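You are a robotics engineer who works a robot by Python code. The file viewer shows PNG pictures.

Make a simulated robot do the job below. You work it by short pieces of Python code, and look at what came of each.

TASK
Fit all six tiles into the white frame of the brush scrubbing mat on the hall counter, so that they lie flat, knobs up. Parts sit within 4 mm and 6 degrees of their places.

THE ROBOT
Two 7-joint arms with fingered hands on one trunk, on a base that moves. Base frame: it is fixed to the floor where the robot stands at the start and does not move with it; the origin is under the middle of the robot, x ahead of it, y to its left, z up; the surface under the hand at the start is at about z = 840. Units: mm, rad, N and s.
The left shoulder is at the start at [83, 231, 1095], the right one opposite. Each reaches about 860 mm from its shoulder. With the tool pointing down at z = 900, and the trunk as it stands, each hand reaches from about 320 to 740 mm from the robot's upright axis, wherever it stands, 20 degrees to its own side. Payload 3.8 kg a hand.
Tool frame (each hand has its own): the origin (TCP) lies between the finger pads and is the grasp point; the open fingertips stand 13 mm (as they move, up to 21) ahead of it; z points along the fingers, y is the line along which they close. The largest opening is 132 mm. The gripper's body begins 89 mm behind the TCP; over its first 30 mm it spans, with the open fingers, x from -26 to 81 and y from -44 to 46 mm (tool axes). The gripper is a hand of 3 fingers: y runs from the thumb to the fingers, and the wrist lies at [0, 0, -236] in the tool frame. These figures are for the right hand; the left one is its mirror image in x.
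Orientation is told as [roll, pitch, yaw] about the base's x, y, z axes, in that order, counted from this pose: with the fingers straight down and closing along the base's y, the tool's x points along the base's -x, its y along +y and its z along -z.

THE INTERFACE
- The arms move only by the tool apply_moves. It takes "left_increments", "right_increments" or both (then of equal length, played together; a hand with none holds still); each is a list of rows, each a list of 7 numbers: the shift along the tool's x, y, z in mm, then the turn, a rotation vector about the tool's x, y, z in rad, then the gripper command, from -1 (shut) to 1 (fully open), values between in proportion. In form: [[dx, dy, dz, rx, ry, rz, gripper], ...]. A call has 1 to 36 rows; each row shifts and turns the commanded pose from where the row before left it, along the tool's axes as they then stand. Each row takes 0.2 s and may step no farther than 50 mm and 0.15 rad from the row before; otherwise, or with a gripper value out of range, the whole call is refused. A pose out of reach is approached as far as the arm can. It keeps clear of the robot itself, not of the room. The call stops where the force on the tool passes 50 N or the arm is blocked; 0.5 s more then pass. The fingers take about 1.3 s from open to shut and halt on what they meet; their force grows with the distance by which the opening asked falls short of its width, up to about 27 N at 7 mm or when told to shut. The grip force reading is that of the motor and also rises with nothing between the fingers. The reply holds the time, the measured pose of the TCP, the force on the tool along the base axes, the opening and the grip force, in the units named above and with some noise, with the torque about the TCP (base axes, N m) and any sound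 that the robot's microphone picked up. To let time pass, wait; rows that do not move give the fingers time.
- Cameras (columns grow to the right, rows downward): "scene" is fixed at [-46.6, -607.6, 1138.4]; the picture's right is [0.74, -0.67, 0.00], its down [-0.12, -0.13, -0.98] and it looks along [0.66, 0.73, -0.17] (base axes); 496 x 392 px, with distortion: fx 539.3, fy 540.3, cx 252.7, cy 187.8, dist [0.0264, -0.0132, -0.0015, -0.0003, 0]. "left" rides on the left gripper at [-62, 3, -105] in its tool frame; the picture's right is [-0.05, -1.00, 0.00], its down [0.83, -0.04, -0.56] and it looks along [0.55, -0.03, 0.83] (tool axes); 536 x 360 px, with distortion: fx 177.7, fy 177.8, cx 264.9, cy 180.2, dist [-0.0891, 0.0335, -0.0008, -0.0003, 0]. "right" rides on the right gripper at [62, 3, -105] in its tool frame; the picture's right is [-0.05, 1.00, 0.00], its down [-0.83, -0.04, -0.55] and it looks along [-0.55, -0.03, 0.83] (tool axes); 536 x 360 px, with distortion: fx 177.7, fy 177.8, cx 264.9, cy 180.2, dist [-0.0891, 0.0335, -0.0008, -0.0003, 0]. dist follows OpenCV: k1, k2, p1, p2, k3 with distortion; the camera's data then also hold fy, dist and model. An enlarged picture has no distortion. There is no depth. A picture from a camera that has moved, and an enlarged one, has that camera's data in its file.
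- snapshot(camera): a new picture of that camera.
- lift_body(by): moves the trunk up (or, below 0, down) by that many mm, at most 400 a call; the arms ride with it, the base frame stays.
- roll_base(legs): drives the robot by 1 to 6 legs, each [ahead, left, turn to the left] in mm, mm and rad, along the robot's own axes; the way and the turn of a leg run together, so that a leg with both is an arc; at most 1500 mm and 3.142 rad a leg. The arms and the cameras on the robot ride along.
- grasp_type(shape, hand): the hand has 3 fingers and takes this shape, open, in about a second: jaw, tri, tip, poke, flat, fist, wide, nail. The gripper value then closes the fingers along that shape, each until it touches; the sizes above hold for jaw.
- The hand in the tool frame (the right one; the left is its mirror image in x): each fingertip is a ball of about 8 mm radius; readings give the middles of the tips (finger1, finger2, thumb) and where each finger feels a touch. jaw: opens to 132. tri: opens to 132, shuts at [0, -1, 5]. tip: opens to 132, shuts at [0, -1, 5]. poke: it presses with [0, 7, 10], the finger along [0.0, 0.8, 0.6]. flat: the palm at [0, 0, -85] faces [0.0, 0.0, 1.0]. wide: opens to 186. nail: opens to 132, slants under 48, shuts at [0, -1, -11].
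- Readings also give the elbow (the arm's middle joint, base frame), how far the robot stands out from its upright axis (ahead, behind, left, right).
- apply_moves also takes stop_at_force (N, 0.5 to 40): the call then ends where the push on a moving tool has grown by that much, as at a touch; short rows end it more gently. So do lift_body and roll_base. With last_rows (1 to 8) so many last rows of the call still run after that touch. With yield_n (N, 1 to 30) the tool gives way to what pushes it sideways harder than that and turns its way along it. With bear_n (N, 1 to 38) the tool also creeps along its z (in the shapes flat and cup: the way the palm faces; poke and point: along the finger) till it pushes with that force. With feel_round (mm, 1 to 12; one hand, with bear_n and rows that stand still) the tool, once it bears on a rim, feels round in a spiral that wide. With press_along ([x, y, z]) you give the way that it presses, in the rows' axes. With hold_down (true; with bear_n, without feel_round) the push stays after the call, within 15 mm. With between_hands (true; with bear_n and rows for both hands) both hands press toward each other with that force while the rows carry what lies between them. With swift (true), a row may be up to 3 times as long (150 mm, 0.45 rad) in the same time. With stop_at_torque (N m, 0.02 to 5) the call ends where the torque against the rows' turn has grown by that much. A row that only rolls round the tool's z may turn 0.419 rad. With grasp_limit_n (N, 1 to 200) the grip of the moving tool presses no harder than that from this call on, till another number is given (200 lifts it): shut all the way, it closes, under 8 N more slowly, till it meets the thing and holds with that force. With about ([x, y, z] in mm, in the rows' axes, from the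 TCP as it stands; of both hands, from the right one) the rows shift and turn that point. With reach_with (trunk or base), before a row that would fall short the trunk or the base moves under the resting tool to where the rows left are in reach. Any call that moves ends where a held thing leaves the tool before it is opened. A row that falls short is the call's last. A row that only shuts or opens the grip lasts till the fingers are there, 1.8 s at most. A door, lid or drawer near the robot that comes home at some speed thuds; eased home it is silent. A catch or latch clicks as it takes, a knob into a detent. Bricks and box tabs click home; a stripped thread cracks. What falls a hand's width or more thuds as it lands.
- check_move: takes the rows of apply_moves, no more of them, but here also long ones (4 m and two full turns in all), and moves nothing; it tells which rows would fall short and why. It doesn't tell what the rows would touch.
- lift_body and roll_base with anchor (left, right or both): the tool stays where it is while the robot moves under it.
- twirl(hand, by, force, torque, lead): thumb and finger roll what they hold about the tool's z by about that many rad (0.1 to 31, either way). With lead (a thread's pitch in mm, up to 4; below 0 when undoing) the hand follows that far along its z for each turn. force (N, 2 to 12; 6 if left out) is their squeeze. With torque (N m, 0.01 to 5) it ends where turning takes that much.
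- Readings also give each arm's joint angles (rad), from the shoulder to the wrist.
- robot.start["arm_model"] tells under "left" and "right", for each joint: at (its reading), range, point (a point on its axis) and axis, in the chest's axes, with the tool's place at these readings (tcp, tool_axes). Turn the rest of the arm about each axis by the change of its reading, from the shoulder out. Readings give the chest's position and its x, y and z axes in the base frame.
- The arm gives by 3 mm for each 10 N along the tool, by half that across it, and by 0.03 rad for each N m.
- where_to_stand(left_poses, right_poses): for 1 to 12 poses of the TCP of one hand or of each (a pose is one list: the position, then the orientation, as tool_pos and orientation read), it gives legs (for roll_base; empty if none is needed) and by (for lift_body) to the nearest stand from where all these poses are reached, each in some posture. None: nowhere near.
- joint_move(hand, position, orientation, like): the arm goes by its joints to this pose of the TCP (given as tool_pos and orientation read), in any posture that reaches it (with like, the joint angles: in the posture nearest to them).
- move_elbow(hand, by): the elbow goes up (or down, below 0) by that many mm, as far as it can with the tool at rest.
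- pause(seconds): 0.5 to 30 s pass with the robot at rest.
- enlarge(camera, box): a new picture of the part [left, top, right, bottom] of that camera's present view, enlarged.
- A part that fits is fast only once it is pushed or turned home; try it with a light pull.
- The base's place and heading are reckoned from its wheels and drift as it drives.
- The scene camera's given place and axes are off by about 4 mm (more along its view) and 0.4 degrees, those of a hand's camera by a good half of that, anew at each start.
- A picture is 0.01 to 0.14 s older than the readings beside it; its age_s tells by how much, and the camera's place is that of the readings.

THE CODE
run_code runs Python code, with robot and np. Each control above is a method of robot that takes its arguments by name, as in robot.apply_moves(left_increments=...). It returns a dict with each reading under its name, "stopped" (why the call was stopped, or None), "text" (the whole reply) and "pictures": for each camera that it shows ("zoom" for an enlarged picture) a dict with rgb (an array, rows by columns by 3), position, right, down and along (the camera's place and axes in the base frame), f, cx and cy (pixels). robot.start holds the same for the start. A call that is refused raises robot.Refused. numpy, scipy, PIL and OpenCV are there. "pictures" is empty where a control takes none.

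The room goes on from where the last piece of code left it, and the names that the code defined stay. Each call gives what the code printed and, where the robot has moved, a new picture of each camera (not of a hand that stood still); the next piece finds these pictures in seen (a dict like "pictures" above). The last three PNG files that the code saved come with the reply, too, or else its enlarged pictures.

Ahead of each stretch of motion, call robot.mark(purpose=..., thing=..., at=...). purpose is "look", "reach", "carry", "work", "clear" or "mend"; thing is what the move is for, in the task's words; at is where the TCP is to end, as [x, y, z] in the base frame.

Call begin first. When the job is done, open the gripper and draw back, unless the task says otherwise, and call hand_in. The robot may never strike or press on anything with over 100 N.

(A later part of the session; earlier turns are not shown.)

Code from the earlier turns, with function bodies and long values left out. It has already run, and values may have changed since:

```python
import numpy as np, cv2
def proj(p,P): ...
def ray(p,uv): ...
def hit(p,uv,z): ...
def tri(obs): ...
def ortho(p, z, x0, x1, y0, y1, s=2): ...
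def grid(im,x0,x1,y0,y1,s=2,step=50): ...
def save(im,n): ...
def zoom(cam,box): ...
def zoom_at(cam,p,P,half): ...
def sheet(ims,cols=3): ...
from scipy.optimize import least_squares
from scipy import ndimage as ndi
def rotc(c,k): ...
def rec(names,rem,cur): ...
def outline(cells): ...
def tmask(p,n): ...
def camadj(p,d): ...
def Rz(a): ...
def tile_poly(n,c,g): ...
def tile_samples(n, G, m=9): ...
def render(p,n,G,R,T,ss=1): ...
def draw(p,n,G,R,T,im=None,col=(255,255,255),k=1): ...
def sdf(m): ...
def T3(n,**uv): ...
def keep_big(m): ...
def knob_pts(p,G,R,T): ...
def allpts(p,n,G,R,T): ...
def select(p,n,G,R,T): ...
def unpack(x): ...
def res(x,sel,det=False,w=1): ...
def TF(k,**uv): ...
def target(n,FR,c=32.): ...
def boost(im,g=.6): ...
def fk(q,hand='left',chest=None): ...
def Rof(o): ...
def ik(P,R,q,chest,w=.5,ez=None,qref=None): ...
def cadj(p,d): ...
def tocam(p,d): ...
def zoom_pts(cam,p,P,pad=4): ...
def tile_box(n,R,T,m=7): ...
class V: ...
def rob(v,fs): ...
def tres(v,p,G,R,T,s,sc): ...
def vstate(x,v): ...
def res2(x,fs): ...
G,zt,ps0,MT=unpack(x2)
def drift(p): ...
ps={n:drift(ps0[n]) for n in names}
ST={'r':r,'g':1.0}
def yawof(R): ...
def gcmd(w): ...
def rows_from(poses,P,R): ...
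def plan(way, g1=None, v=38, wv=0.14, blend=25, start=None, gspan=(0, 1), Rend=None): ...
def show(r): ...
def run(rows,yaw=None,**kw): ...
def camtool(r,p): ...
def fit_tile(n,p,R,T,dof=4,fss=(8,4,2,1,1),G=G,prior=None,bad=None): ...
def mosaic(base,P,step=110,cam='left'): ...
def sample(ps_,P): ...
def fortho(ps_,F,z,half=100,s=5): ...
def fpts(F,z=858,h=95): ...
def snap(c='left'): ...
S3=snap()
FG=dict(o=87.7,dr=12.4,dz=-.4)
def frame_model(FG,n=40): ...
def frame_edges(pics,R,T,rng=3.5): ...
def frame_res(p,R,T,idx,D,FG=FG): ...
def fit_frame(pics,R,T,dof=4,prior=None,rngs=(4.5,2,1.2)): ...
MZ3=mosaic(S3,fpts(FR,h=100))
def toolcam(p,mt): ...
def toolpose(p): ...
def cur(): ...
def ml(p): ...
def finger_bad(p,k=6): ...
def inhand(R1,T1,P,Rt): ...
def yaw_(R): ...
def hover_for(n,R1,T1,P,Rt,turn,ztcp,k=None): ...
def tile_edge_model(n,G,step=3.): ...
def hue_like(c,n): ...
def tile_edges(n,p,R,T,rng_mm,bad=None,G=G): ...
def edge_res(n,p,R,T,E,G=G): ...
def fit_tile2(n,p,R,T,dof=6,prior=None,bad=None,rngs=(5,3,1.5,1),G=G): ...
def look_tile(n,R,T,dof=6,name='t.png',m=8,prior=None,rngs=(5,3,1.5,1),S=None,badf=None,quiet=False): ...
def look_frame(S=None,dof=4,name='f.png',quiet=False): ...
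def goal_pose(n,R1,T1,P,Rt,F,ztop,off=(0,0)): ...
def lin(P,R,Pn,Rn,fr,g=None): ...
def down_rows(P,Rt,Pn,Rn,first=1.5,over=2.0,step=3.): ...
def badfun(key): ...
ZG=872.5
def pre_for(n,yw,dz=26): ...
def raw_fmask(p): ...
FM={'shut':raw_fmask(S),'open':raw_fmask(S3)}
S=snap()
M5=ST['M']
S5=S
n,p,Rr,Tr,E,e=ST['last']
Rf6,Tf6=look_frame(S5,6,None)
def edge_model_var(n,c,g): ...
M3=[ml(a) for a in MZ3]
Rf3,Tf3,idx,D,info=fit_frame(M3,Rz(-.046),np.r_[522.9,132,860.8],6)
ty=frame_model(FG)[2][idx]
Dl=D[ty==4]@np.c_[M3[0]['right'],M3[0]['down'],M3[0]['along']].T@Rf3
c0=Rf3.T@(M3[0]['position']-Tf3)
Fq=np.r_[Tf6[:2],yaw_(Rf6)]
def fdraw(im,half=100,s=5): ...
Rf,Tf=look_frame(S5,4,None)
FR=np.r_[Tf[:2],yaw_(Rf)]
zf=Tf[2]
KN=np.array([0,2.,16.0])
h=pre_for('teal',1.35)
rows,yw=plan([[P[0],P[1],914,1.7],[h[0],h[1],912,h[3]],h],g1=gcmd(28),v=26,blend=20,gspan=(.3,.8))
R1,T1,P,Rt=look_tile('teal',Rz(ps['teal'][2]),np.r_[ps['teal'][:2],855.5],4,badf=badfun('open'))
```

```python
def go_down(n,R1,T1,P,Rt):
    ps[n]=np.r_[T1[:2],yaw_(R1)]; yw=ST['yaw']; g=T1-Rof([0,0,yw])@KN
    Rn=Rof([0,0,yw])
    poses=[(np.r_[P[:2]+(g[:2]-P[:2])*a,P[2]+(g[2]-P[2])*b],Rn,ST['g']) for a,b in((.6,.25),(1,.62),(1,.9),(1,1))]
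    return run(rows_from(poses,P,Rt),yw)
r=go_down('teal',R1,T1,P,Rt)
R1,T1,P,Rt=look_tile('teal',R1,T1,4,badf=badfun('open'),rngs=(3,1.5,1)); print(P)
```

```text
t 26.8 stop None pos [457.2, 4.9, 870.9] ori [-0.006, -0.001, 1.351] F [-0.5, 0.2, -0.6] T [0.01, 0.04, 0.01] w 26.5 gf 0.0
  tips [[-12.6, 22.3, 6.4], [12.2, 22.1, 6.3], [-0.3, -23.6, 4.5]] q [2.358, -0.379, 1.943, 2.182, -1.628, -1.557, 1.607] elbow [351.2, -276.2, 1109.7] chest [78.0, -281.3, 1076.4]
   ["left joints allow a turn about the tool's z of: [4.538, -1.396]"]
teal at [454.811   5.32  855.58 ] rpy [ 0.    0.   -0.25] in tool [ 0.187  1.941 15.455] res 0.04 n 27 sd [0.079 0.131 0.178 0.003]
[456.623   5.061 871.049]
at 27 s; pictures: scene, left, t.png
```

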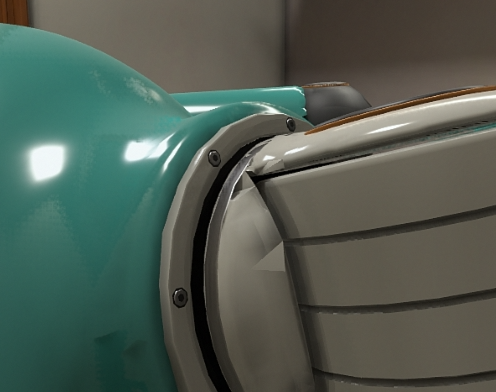

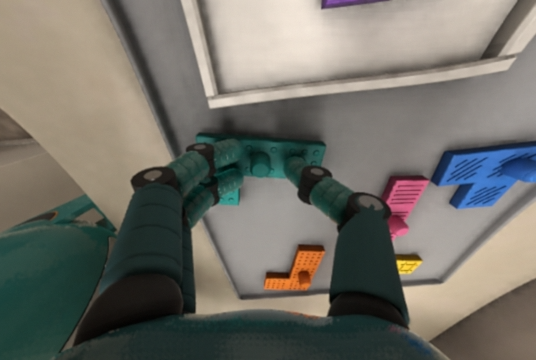

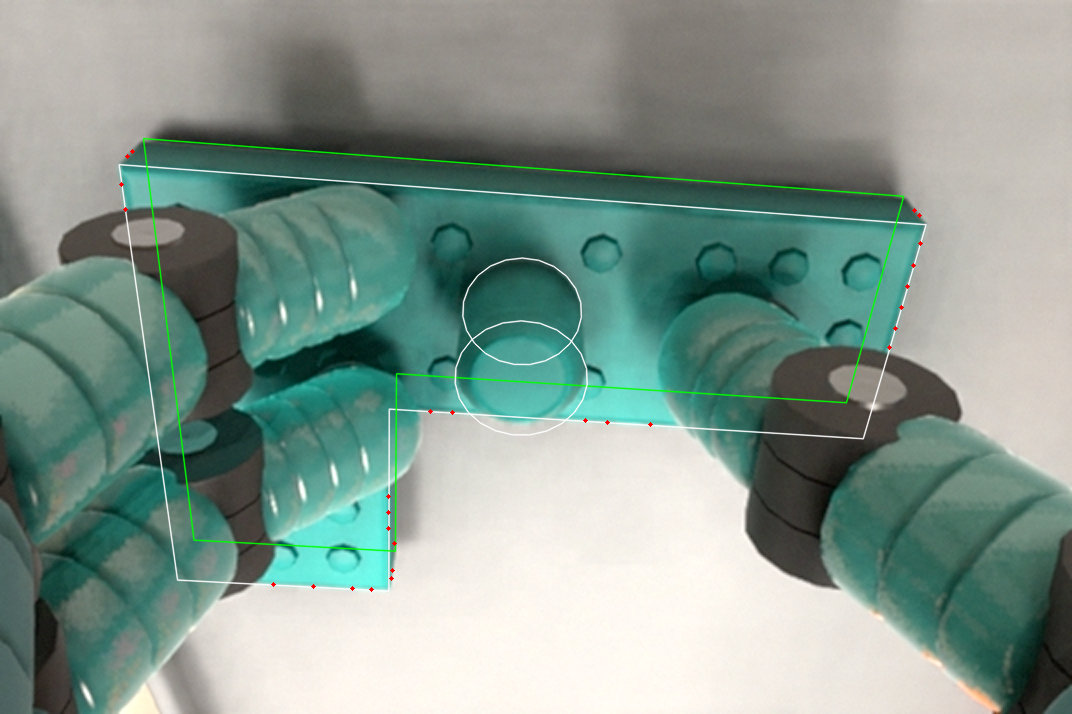

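```python
r=run([[0,0,-.6,0,0,0,gcmd(22)],[0,0,0,0,0,0,-1]],grasp_limit_n=8)
R1,T1,P,Rt=look_tile('teal',R1,T1,6,badf=badfun('shut'),rngs=(3,1.5,1),prior=[5,5,3,.1,.03,.03]); print(P)
```

```text
t 28.9 stop None pos [457.4, 4.9, 871.1] ori [-0.007, -0.001, 1.349] F [-0.2, 0.0, -0.1] T [0.02, 0.0, 0.02] w 6.4 gf 8.6
  tips [[-11.5, 11.0, 4.5], [11.7, 8.9, 5.1], [-1.1, -10.9, 4.0]] q [2.358, -0.379, 1.941, 2.182, -1.628, -1.557, 1.607] elbow [351.2, -276.2, 1109.7] chest [78.0, -281.3, 1076.4]
   ['left_touch: [[-7.0, 7.3, 5.0], [5.6, 6.4, 4.7], [-0.8, -4.7, 4.4]]', "left joints allow a turn about the tool's z of: [4.538, -1.396]"]
teal at [454.532   5.446 856.397] rpy [-0.    -0.005 -0.264] in tool [ 0.057  2.473 14.93 ] res 0.01 n 18 sd [0.381 0.177 0.255 0.009 0.019 0.024]
[456.825   4.947 871.348]
at 29 s; pictures: scene, left, t.png
```

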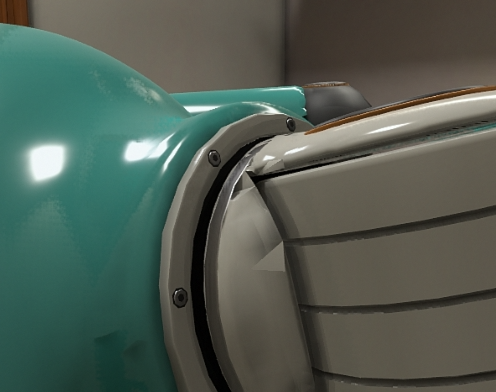

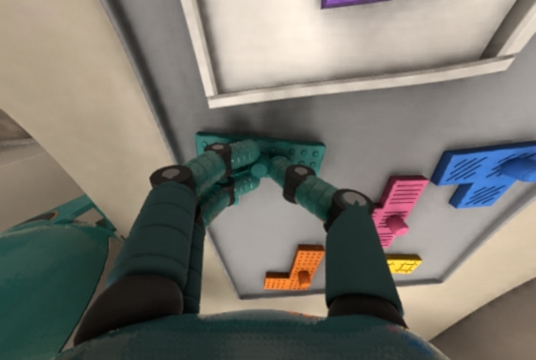

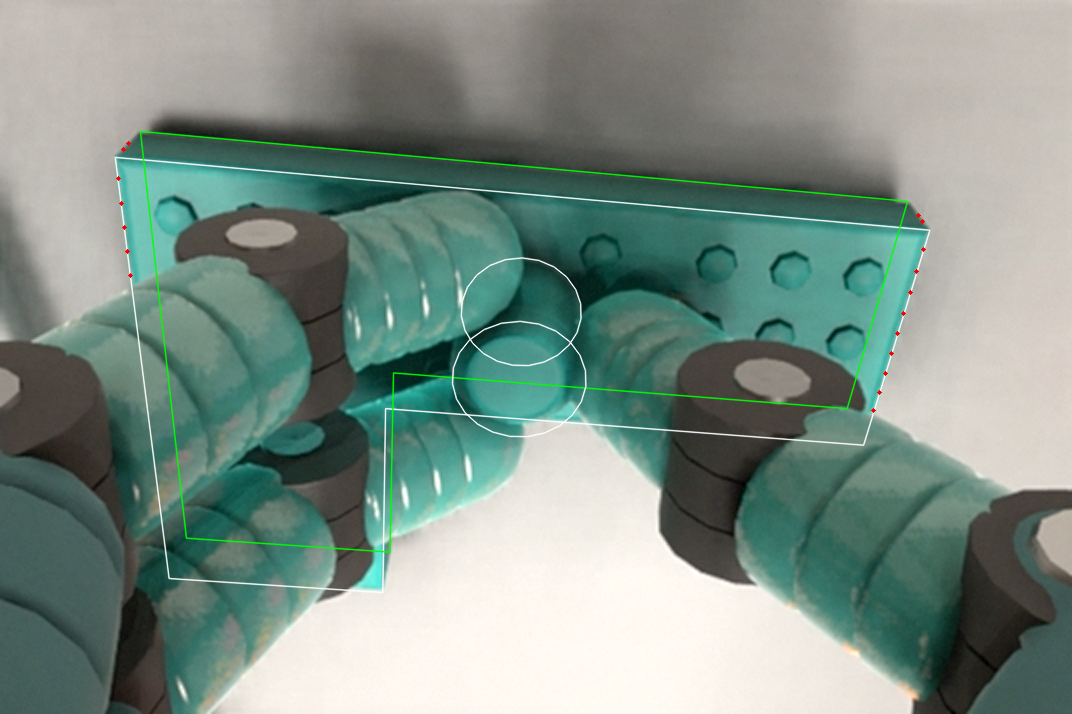

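```python
def carry(n,R1,T1,P,Rt,turn,zc=914,zh=893):
    h,y0=hover_for(n,R1,T1,P,Rt,turn,zh); print('hover',h)
    way=[[P[0],P[1],zc,y0],[h[0],h[1],zc,h[3]],h]
    rows,yw=plan(way,v=24,blend=16,start=(P,Rt))
    c=robot.check_move(left_increments=rows)
    if not c['text'].startswith('every row'): print(c['text']); return None
    robot.mark(purpose='carry',thing=n+' tile',at=[float(h[0]),float(h[1]),876])
    return run(rows,yw)
HR,HT=inhand(R1,T1,P,Rt)
r=carry('teal',R1,T1,P,Rt,-1.36)
S=snap(); P,Rt=toolpose(S)
R1,T1,P,Rt=look_tile('teal',Rt@HR,P+Rt@HT,6,S=S,badf=badfun('shut'),prior=[5,5,3,.2,.1,.1])
Rf,Tf=look_frame(S,4)
```

```text
hover [587.658 157.342 893.     -0.007]
t 33.1 stop None pos [589.1, 157.4, 893.8] ori [-0.004, 0.005, -0.004] F [-0.5, 0.1, -0.6] T [-0.02, 0.0, -0.01] w 5.3 gf 7.9
  tips [[-11.9, 9.9, 5.0], [11.7, 8.9, 5.1], [-1.1, -10.9, 4.0]] q [2.262, 0.239, 1.958, 1.398, -1.773, -1.506, 0.436] elbow [436.9, -99.0, 1146.2] chest [76.8, -281.5, 1077.0]
   ['left_touch: [[-7.4, 7.9, 5.0], [6.3, 6.1, 5.3], [0.2, -5.2, 3.7]]', "left joints allow a turn about the tool's z of: [3.665, -2.443]"]
teal at [587.821 159.399 878.203] rpy [-0.002 -0.043 -1.63 ] in tool [-0.138  2.184 15.061] res 0.02 n 15 sd [0.206 0.714 0.31  0.017 0.044 0.04 ]
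frame [521.813 131.843 860.435] [ 0.     0.    -0.051] [(0, 40, -0.02, 0.06), (1, 14, -0.01, 0.07), (2, 38, -0.02, 0.14), (3, 14, 0.03, 0.03), (4, 5, 0.24, 0.24)]
at 33 s; pictures: scene, left, t.png, f.png
```

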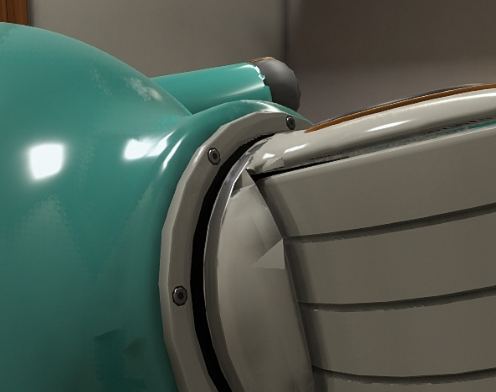

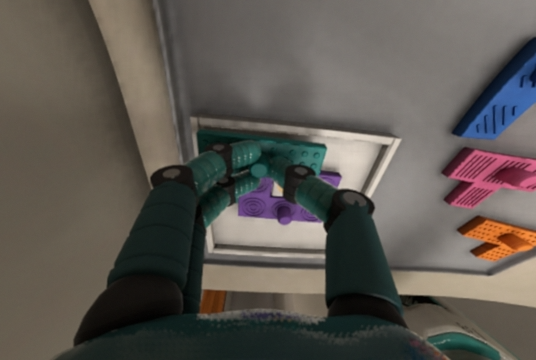

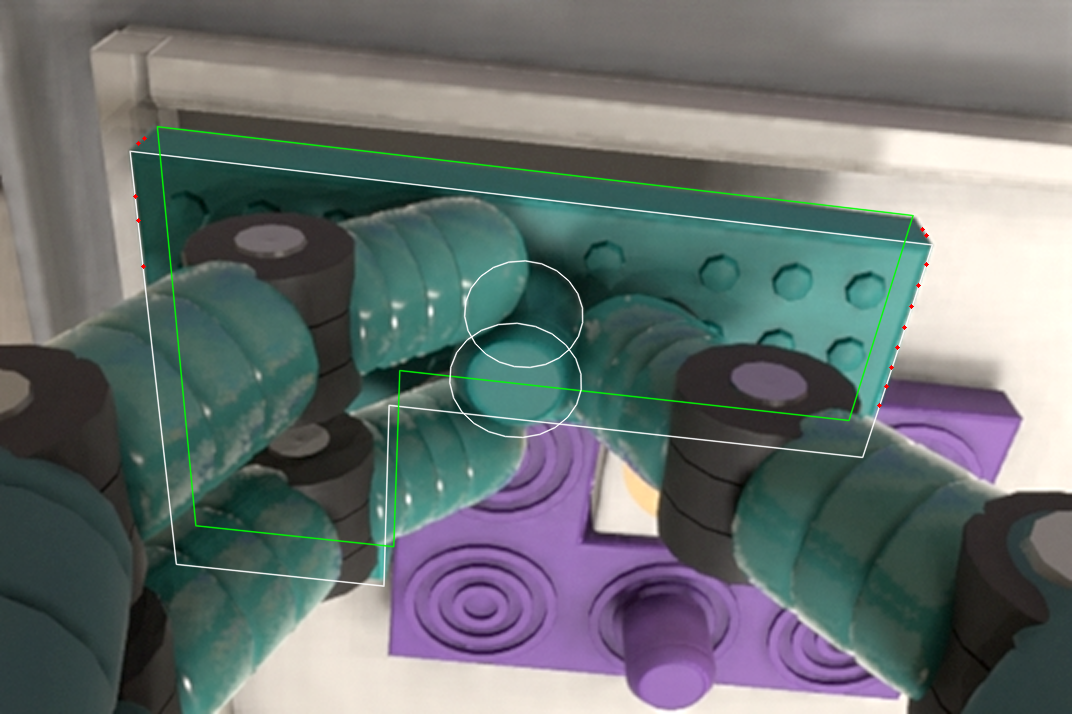

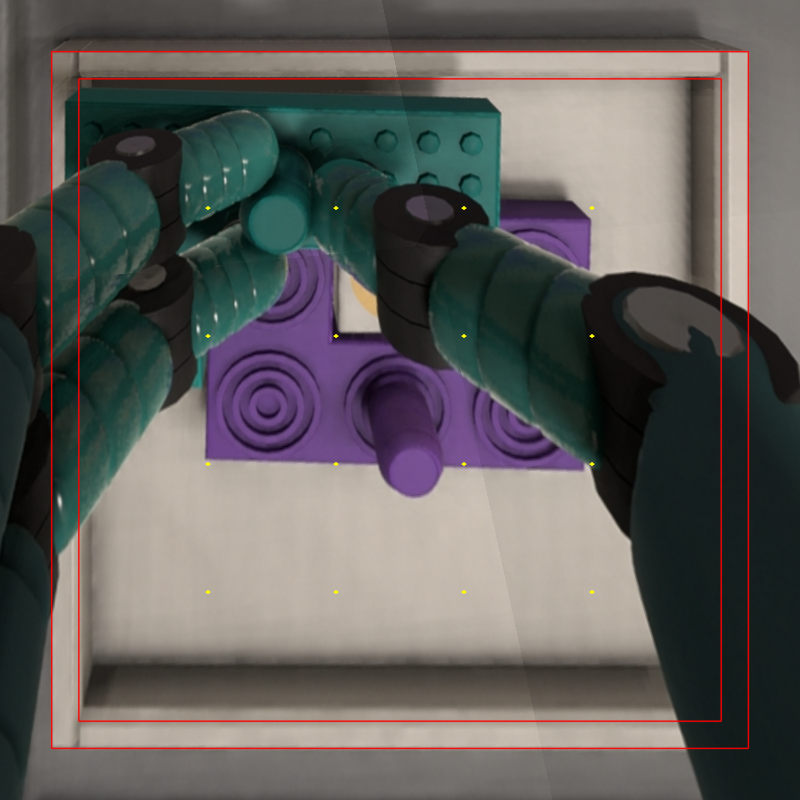

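```python
G.update(h=9.2,ch=0)
_te=tile_edges
def inner_edges(n,p,R,T,rng_mm,bad,G):
    P,D,ty=tile_edge_model(n,G); m,km=render(p,n,G,R,T); H,W=m.shape
    X=P@R.T+T; uv,z=proj(p,X); ub=proj(p,X-R[:,2]*G['h'])[0]
    Nw=np.c_[D[:,1],-D[:,0],0*D[:,0]]@R.T
    tg=proj(p,X+D@R.T*.5)[0]-uv; tg/=np.linalg.norm(tg,axis=1)[:,None]+1e-9; nn=np.c_[-tg[:,1],tg[:,0]]
    wd=((ub-uv)*nn).sum(1); nn*=np.sign(wd)[:,None]
    ok=(ty==0)&(((p['position']-X)*Nw).sum(1)>0)&(np.abs(wd)>7)&(uv[:,0]>8)&(uv[:,0]<W-9)&(uv[:,1]>8)&(uv[:,1]<H-9)
    at=lambda A,q:ndi.map_coordinates(A,[q[...,1],q[...,0]],order=1,mode='nearest')
    im=p['rgb'].astype(np.float32); out=[]
    for i in np.where(ok)[0]:
        rp=min(max(2.5,rng_mm*p['f']/z[i]),abs(wd[i])*.5); d=np.arange(-rp-3,rp+3,.25); q=uv[i]+d[:,None]*nn[i]
        if bad is not None and at(bad.astype(float),q).max()>.3: continue
        c=np.mean([np.stack([at(im[...,k],q+w*tg[i]) for k in range(3)],1) for w in(-3,-1.5,0,1.5,3)],0)
        if not hue_like(c,n)[0].all(): continue
        g=-ndi.gaussian_filter1d(np.log(c.mean(1)+3),4,order=1); j=12+int(np.argmax(g[12:-12]))
        if j in(12,len(d)-13) or g[j]<.012: continue
        out.append((i,q[j],nn[i],z[i]/p['f']))
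    return [np.array(a) for a in zip(*out)]
def tile_edges(n,p,R,T,rng_mm,bad=None,G=G):
    A=_te(n,p,R,T,rng_mm,bad,G)
    if rng_mm<=1.6 and ST.get('inner',True):
        B=inner_edges(n,p,R,T,rng_mm,bad,G)
        if B: A=[np.concatenate([a,b]) for a,b in zip(A,B)]
    return A
FM['thin']=ndi.binary_erosion(FM['shut'],iterations=6)
for inner in (False,True):
    ST['inner']=inner
    R2,T2,P,Rt=look_tile('teal',R1,T1,6,S=S,badf=badfun('thin'),prior=[5,5,3,.2,.1,.1],rngs=(2,1.2,.8,.6))
n,p,Rr,Tr,E,e=ST['last']; ty=tile_edge_model(n,G)[2][E[0]]; print([(k,(ty==k).sum(),np.median(e[ty==k]).round(2)) for k in range(3)])
_=look_frame(S,6,None)
```

```text
teal at [587.778 159.325 878.238] rpy [-0.002 -0.038 -1.635] in tool [-0.095  2.11  15.027] res 0.04 n 49 sd [0.188 0.513 0.252 0.01  0.03  0.032]
teal at [587.709 159.37  878.191] rpy [ 0.012 -0.041 -1.632] in tool [-0.026  2.155 15.074] res 0.06 n 66 sd [0.086 0.471 0.196 0.01  0.028 0.012]
[(0, np.int64(30), np.float64(0.02)), (1, np.int64(5), np.float64(-0.06)), (2, np.int64(31), np.float64(-0.02))]
frame [521.818 131.963 860.444] [-0.003 -0.    -0.049] [(0, 40, 0.01, 0.03), (1, 14, -0.03, 0.07), (2, 38, 0.01, 0.05), (3, 14, 0.01, 0.01), (4, 5, 0.13, 0.13)]
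at 33 s; pictures: t.png
```

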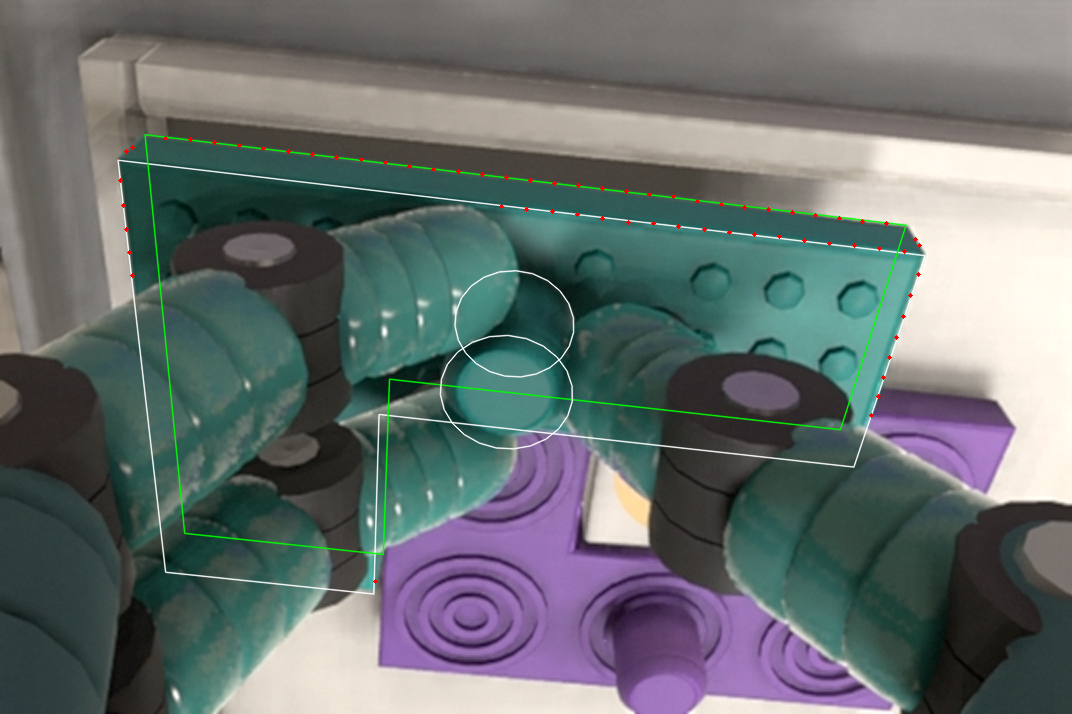

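```python
R1,T1=R2,T2
FR=np.r_[Tf[:2],-.050]; zf=Tf[2]
def align(n,R1,T1,P,Rt,off=(0,0),gap=2.5,**kw):
    global FR,zf
    Pn,Rn=goal_pose(n,R1,T1,P,Rt,FR,zf+9.2+gap,off)
    HR,HT=inhand(R1,T1,P,Rt)
    r=run(lin(P,Rt,Pn,Rn,[.6,1]))
    return relook(n,HR,HT,off,**kw)
def relook(n,HR,HT,off=(0,0),fname=None,**kw):
    global FR,zf
    S=snap(); P,Rt=toolpose(S); ST['S']=S
    R1,T1,P,Rt=look_tile(n,Rt@HR,P+Rt@HT,6,S=S,**{**dict(rngs=(2.5,1.5,1,.7),prior=[3,3,2,.1,.03,.03]),**kw})
    Rf,Tf=look_frame(S,4,fname); FR=np.r_[Tf[:2],yaw_(Rf)]; zf=Tf[2]
    goal_pose(n,R1,T1,P,Rt,FR,zf,off)
    return R1,T1,P,Rt
R1,T1,P,Rt=align('teal',R1,T1,P,Rt,off=(.25,.1),badf=badfun('thin'))
```

```text
error xy [ 0.123 -1.321] yaw -0.011 tilt [-0.009  0.041] to go down 6.1
t 34.7 stop None pos [588.6, 157.3, 887.7] ori [0.036, 0.012, 0.006] F [-0.2, 0.5, -0.3] T [0.02, 0.04, 0.0] w 5.3 gf 8.4
  tips [[-11.9, 9.9, 5.0], [11.7, 8.9, 5.1], [-1.1, -10.9, 4.0]] q [2.244, 0.211, 1.95, 1.412, -1.77, -1.48, 0.454] elbow [437.9, -106.2, 1138.0] chest [76.8, -281.5, 1077.0]
   ['left_touch: [[-6.9, 7.5, 4.8], [6.0, 5.7, 5.8], [-0.5, -5.1, 3.8]]', "left joints allow a turn about the tool's z of: [3.665, -2.443]"]
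teal at [588.585 161.093 872.069] rpy [-0.007  0.009 -1.628] in tool [ 0.05   1.973 15.035] res 0.05 n 66 sd [0.081 0.358 0.192 0.008 0.021 0.01 ]
frame [522.948 132.922 861.334] [ 0.     0.    -0.051] [(0, 40, 0.06, 0.08), (1, 14, -0.1, 0.1), (2, 37, 0.05, 0.1), (3, 15, -0.11, 0.11), (4, 6, 0.06, 0.06)]
  error xy [-0.177 -0.587] yaw -0.006 tilt [ 0.007 -0.009] to go down 10.7
at 35 s; pictures: scene, left, t.png
```

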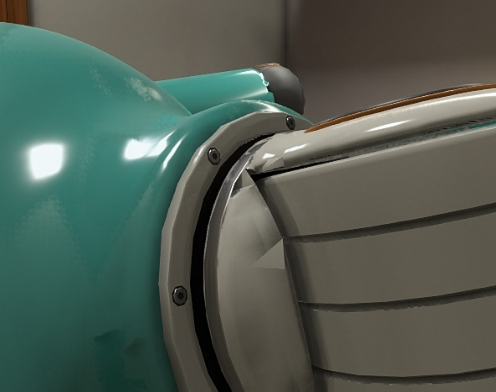

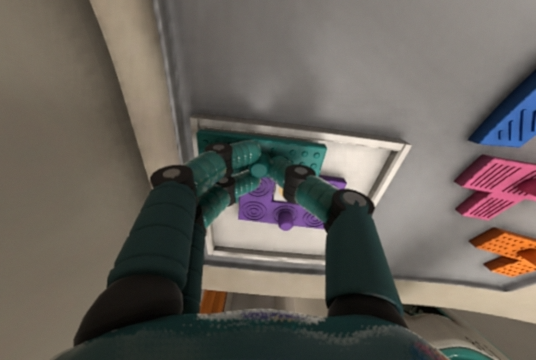

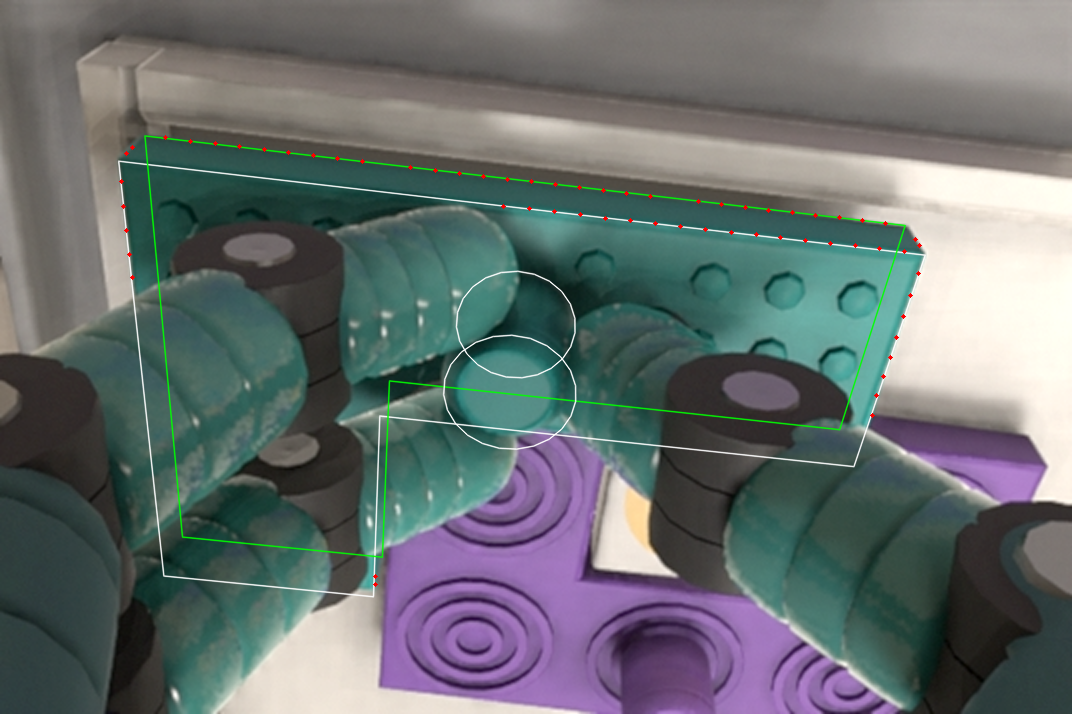

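```python
def insert(n,R1,T1,P,Rt,dxy,off=(0,0),Rn=None,force=4,**kw):
    Pn=P+np.r_[dxy,zf-T1[2]]; HR,HT=inhand(R1,T1,P,Rt)
    rows=down_rows(P,Rt,Pn,Rt if Rn is None else Rn,first=.8,over=2.0)
    r=run(rows,stop_at_force=force)
    return relook(n,HR,HT,off,fname='f.png',**kw)
R1,T1,P,Rt=insert('teal',R1,T1,P,Rt,(.15,.45),badf=badfun('thin'))
```

```text
t 36.0 stop None pos [588.7, 158.3, 875.4] ori [0.037, 0.01, 0.006] F [1.0, 0.3, 2.4] T [0.02, 0.05, -0.02] w 6.0 gf 8.1
  tips [[-11.9, 9.9, 5.0], [11.7, 8.9, 5.1], [-1.1, -10.9, 4.0]] q [2.225, 0.206, 1.957, 1.414, -1.751, -1.466, 0.452] elbow [437.3, -104.0, 1129.5] chest [76.4, -281.7, 1077.0]
   ['left_touch: [[-6.5, 6.7, 5.2], [5.7, 5.8, 5.0], [-0.3, -5.1, 3.9]]', "left joints allow a turn about the tool's z of: [3.665, -2.443]"]
teal at [586.492 161.689 862.748] rpy [-0.006  0.019 -1.627] in tool [ 2.321  2.133 14.74 ] res 0.02 n 40 sd [0.183 0.409 0.279 0.009 0.024 0.024]
frame [523.126 132.974 862.857] [ 0.     0.    -0.051] [(0, 40, 0.01, 0.05), (1, 9, -0.04, 0.06), (2, 36, -0.0, 0.1), (3, 18, 0.03, 0.04), (4, 14, 0.22, 0.22)]
  error xy [-2.181  0.019] yaw -0.006 tilt [ 0.005 -0.019] to go down -0.1
at 36 s; pictures: scene, left, t.png, f.png
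```

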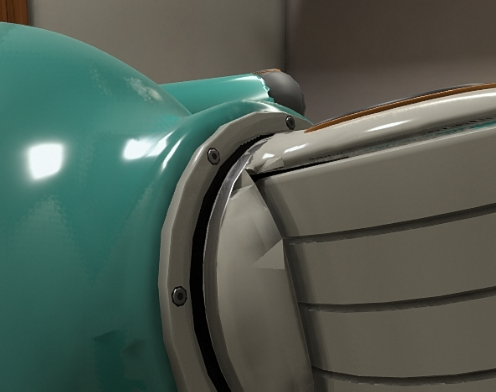

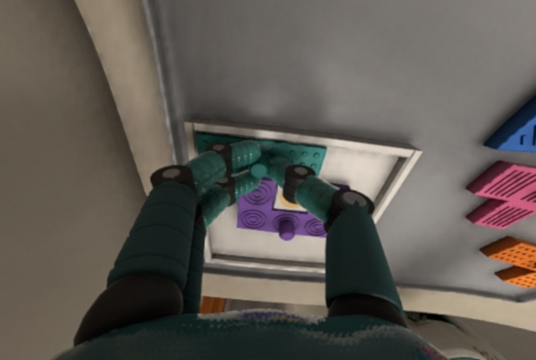

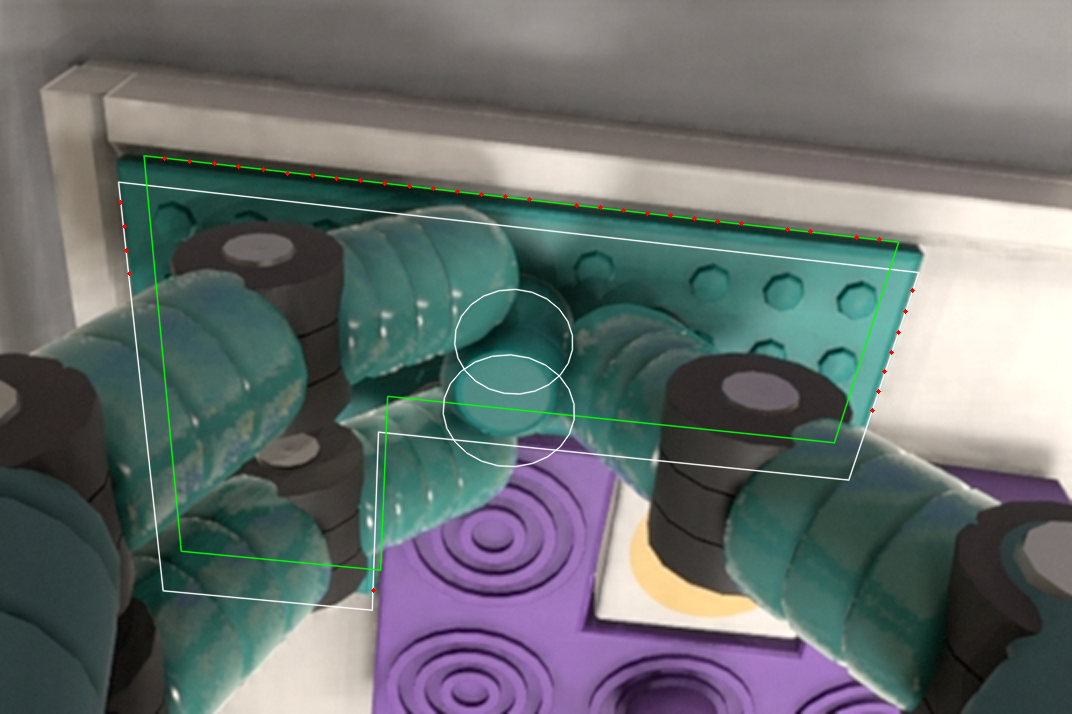

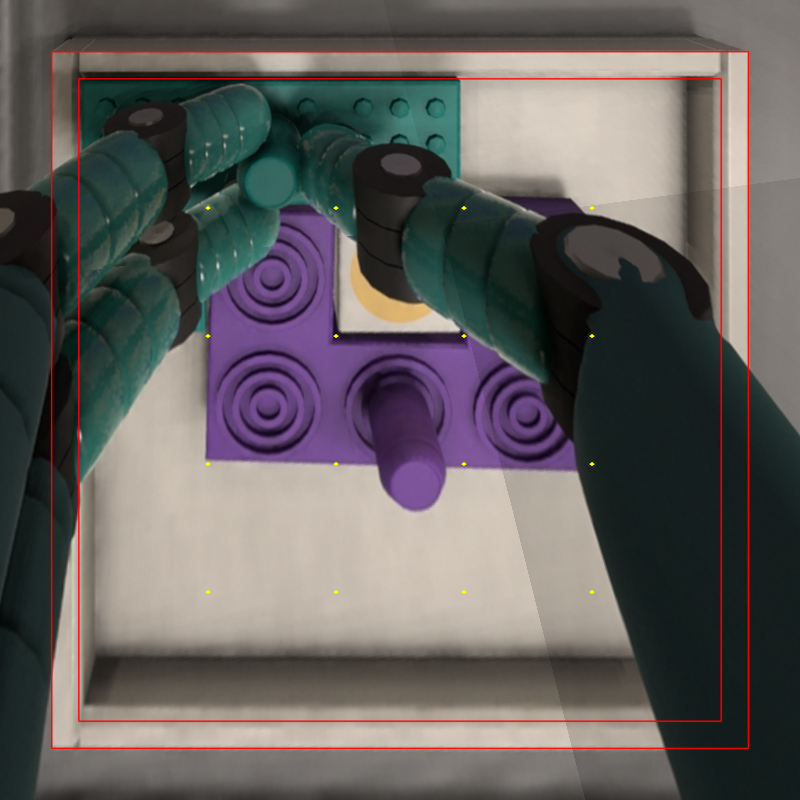

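```python
def release(n):
    P,Rt=cur(); robot.mark(purpose='clear',thing=n+' tile',at=[float(a) for a in P])
    return run([[0,0,0,0,0,0,gcmd(16)]])
def to_next(n,yw,badf=None):
    P,Rt=cur(); h=pre_for(n,yw)
    rows,y=plan([[P[0],P[1],914,ST['yaw']],[h[0],h[1],912,yw],h],g1=gcmd(28),v=28,blend=18,gspan=(.15,.6),start=(P,Rt))
    c=robot.check_move(left_increments=rows)
    if not c['text'].startswith('every row'): print(c['text']); return None
    robot.mark(purpose='reach',thing=n+' tile',at=[float(h[0]),float(h[1]),ZG])
    run(rows,y)
    ST['S']=snap()
    return look_tile(n,Rz(ps[n][2]),np.r_[ps[n][:2],855.7],4,S=ST['S'],m=14,rngs=(7,4,2,1))
r=release('teal')
R1,T1,P,Rt=to_next('blue',0.)
```

```text
t 37.3 stop None pos [588.5, 158.8, 874.9] ori [0.037, 0.01, 0.006] F [0.2, 0.6, 3.5] T [-0.03, -0.05, 0.02] w 15.2 gf 0.1
  tips [[-11.3, 15.3, 4.4], [12.3, 13.9, 4.7], [-0.4, -15.6, 2.9]] q [2.225, 0.208, 1.958, 1.414, -1.751, -1.466, 0.45] elbow [437.3, -104.0, 1129.5] chest [76.5, -281.5, 1077.0]
   ['left_mean force: [0.17, 0.28, 2.61]', 'left_touch: [-, -, [-4.2, -16.1, 14.0]]', "left joints allow a turn about the tool's z of: [3.665, -2.443]"]
t 40.1 stop None pos [661.6, -34.7, 896.7] ori [0.005, 0.005, -0.005] F [-0.6, 0.4, 0.9] T [-0.03, 0.0, -0.02] w 27.6 gf 0.0
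  tips [[-11.4, 22.1, 6.1], [12.4, 21.2, 5.2], [0.2, -22.3, 3.1]] q [2.307, -0.07, 1.979, 1.22, -1.726, -1.557, 0.916] elbow [407.7, -189.6, 1130.8] chest [76.4, -280.6, 1078.2]
   ["left joints allow a turn about the tool's z of: [4.014, -2.094]"]
blue at [655.897 -32.463 855.384] rpy [ 0.    0.   -0.05] in tool [ 5.103  1.594 40.494] res 0.08 n 85 sd [0.115 0.055 0.187 0.002]
at 40 s; pictures: scene, left, t.png
```

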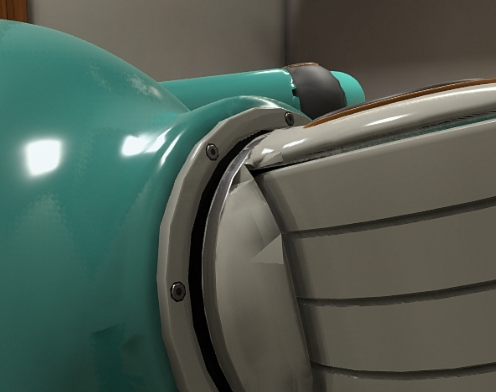

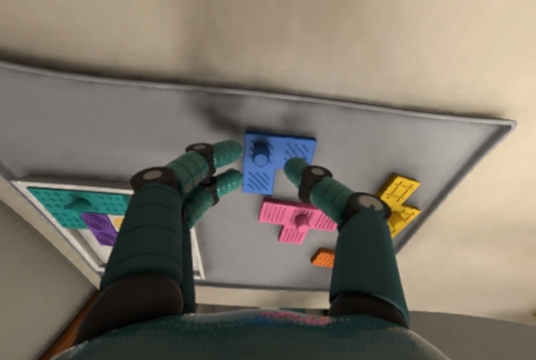

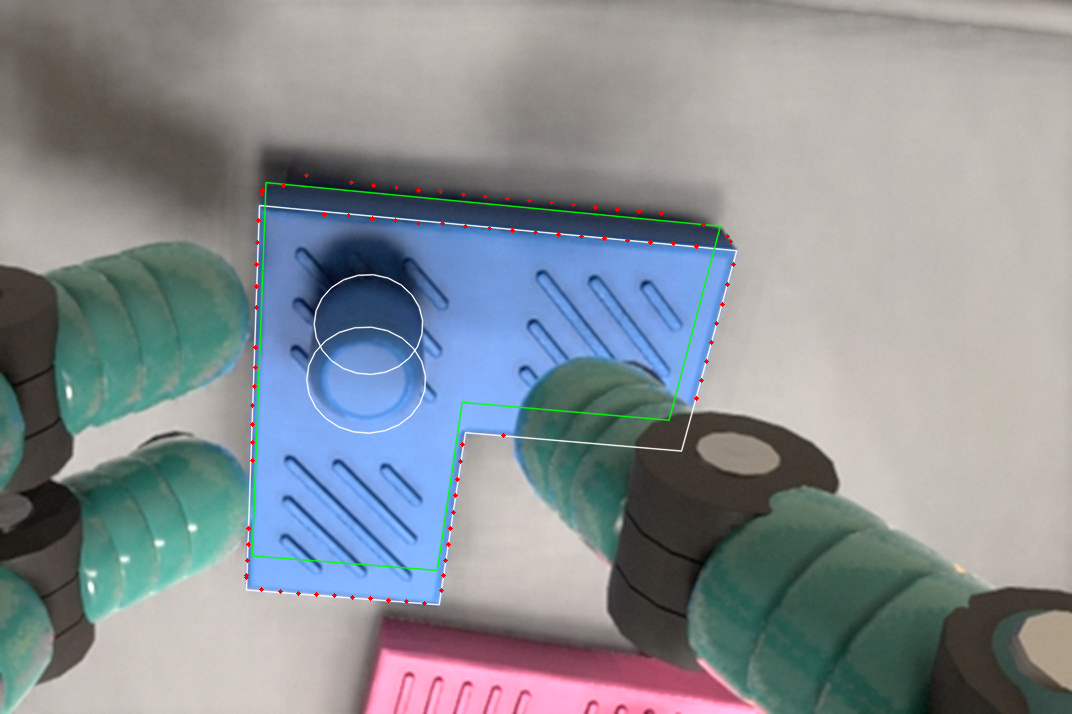

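```python
KN=np.array([0.2,2.,16.5])
r=go_down('blue',R1,T1,P,Rt)
R1,T1,P,Rt=look_tile('blue',R1,T1,4,rngs=(3,1.5,1)); print(P)
```

```text
t 41.2 stop None pos [655.7, -35.7, 871.0] ori [0.0, 0.0, 0.008] F [0.3, 0.4, 0.4] T [0.01, 0.02, -0.01] w 27.6 gf 0.0
  tips [[-11.4, 22.1, 6.1], [12.4, 21.2, 5.2], [0.2, -22.3, 3.1]] q [2.278, -0.099, 1.99, 1.274, -1.686, -1.52, 0.892] elbow [405.1, -201.9, 1117.4] chest [76.5, -280.7, 1078.2]
   ["left joints allow a turn about the tool's z of: [4.014, -2.094]"]
blue at [655.146 -33.205 856.213] rpy [ 0.     0.    -0.047] in tool [-0.107  2.094 15.767] res 0.08 n 78 sd [0.11  0.064 0.176 0.002]
[655.015 -35.303 871.979]
at 41 s; pictures: scene, left, t.png
```

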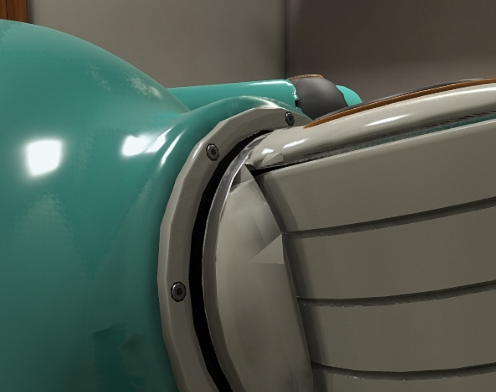

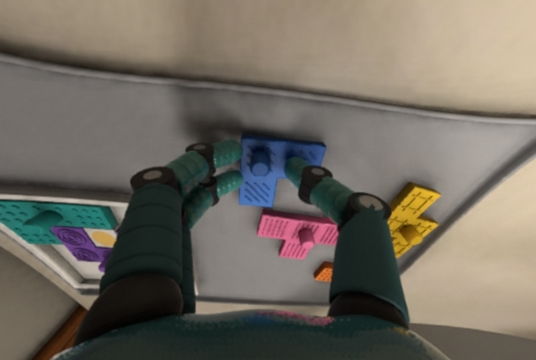

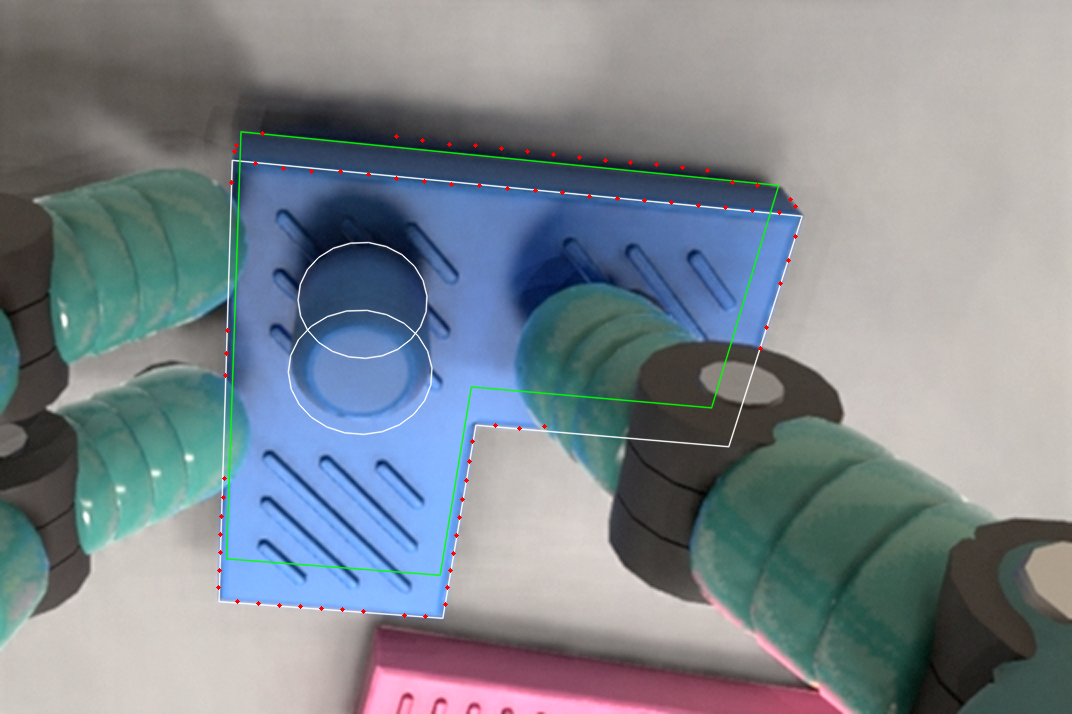

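```python
def tile_edges(n,p,R,T,rng_mm,bad=None,G=G):
    A=_te(n,p,R,T,rng_mm,bad,G)
    if ST.get('toponly') and rng_mm<=1.6:
        k=tile_edge_model(n,G)[2][A[0]]==0; A=[a[k] for a in A]
    if rng_mm<=1.6:
        B=inner_edges(n,p,R,T,rng_mm,bad,G)
        if B: A=[np.concatenate([a,b]) for a,b in zip(A,B)]
    return A
def grip(n,R1,T1,P,Rt):
    d=Rt.T@(T1-P)-KN; d=np.where(np.abs(d)<[.45,.8,.3],0,d); print('fine',d)
    rows=([[float(d[0]),float(d[1]),float(d[2]),0,0,0,gcmd(22)]] if d.any() else [])+[[0,0,0,0,0,0,-1]]
    run(rows,grasp_limit_n=8); ST['toponly']=True
    o=look_tile(n,R1,T1,6,rngs=(3,1.5,1),prior=[5,5,3,.1,.03,.03]); ST['toponly']=False
    return o
R1,T1,P,Rt=grip('blue',R1,T1,P,Rt)
```

```text
fine [ 0.     0.    -0.733]
t 43.2 stop None pos [655.4, -35.6, 873.1] ori [0.0, 0.0, 0.008] F [-0.7, -0.9, 0.4] T [0.0, 0.04, -0.01] w 4.8 gf 8.2
  tips [[-12.5, 11.9, 5.0], [12.5, 9.1, 4.4], [0.1, -10.1, 4.2]] q [2.279, -0.099, 1.99, 1.274, -1.688, -1.52, 0.892] elbow [406.7, -200.6, 1120.7] chest [76.5, -280.7, 1078.2]
   ['left_touch: [[-7.0, 7.6, 4.8], [6.2, 6.8, 5.2], [0.0, -2.9, 4.0]]', "left joints allow a turn about the tool's z of: [4.014, -2.094]"]
blue at [655.313 -32.401 857.067] rpy [-0.008 -0.008 -0.055] in tool [ 0.008  3.854 15.517] res 0.04 n 47 sd [0.17  0.159 0.449 0.004 0.012 0.007]
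at 43 s; pictures: scene, left, t.png
```

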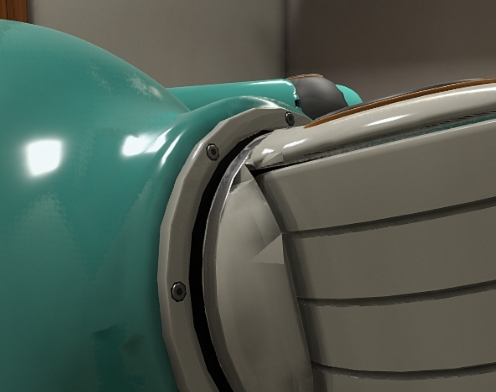

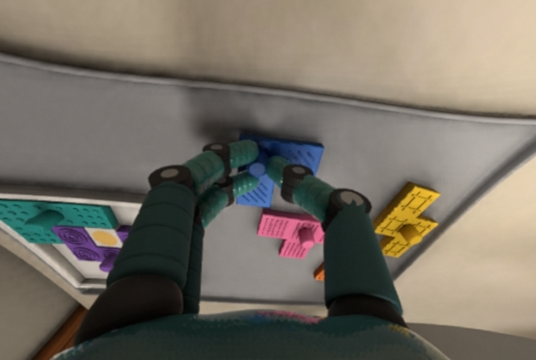

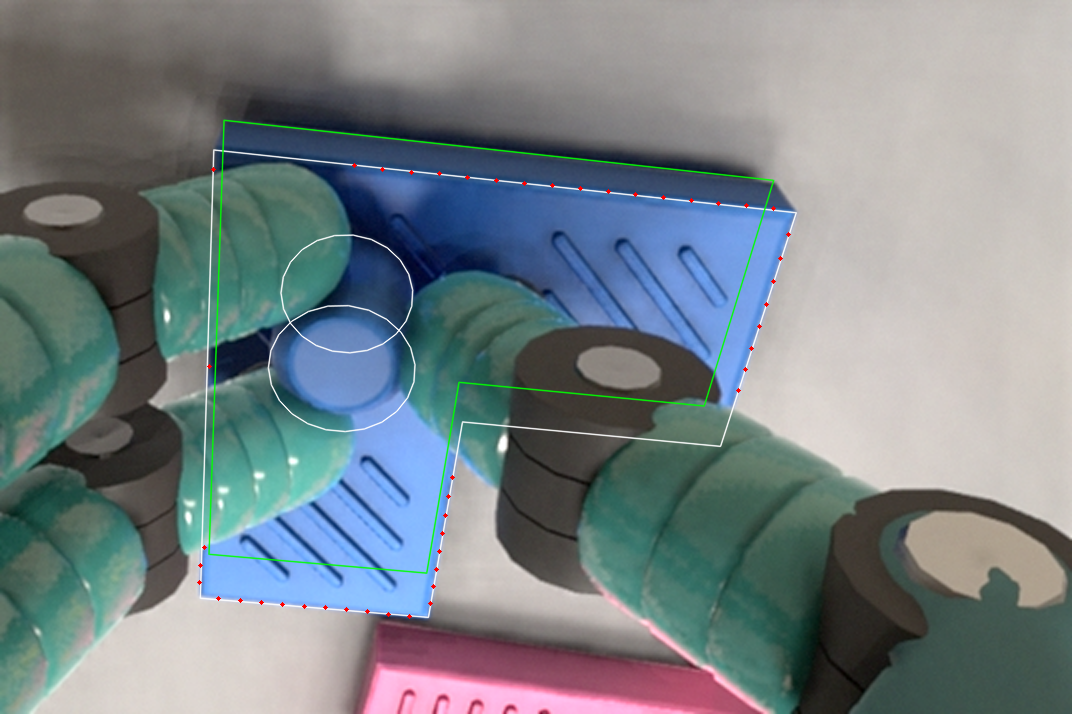

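```python
HR,HT=inhand(R1,T1,P,Rt)
r=carry('blue',R1,T1,P,Rt,-1.57,zc=910,zh=893)
R1,T1,P,Rt=relook('blue',HR,HT,fname='f.png',rngs=(5,3,1.5,1),prior=[5,5,3,.2,.1,.1])
```

```text
hover [579.926  65.756 893.     -1.563]
t 46.9 stop None pos [580.5, 66.4, 893.3] ori [-0.006, 0.006, -1.56] F [-1.2, 0.1, -1.4] T [-0.02, 0.01, -0.01] w 4.5 gf 8.4
  tips [[-12.5, 11.9, 5.0], [12.5, 9.1, 4.4], [0.1, -10.1, 4.2]] q [2.417, 0.017, 2.073, 1.6, -1.829, -1.429, -1.037] elbow [408.9, -176.9, 1164.6] chest [77.7, -282.5, 1071.7]
   ['left_touch: [[-8.0, 8.1, 4.6], [5.8, 7.1, 5.1], [0.8, -2.5, 4.1]]', "left joints allow a turn about the tool's z of: [2.094, -4.014]"]
blue at [583.899  65.134 877.945] rpy [-0.013 -0.011 -1.625] in tool [-0.125  3.747 15.443] res 0.05 n 62 sd [0.155 0.143 0.442 0.004 0.007 0.014]
frame [523.28  131.307 861.12 ] [ 0.     0.    -0.049] [(0, 22, 0.08, 0.08), (1, 30, -0.06, 0.09), (2, 27, 0.04, 0.06), (3, 40, 0.01, 0.03), (4, 25, 0.02, 0.05)]
  error xy [-0.143  0.908] yaw -0.005 tilt [0.014 0.01 ] to go down 16.8
at 47 s; pictures: scene, left, t.png, f.png
```

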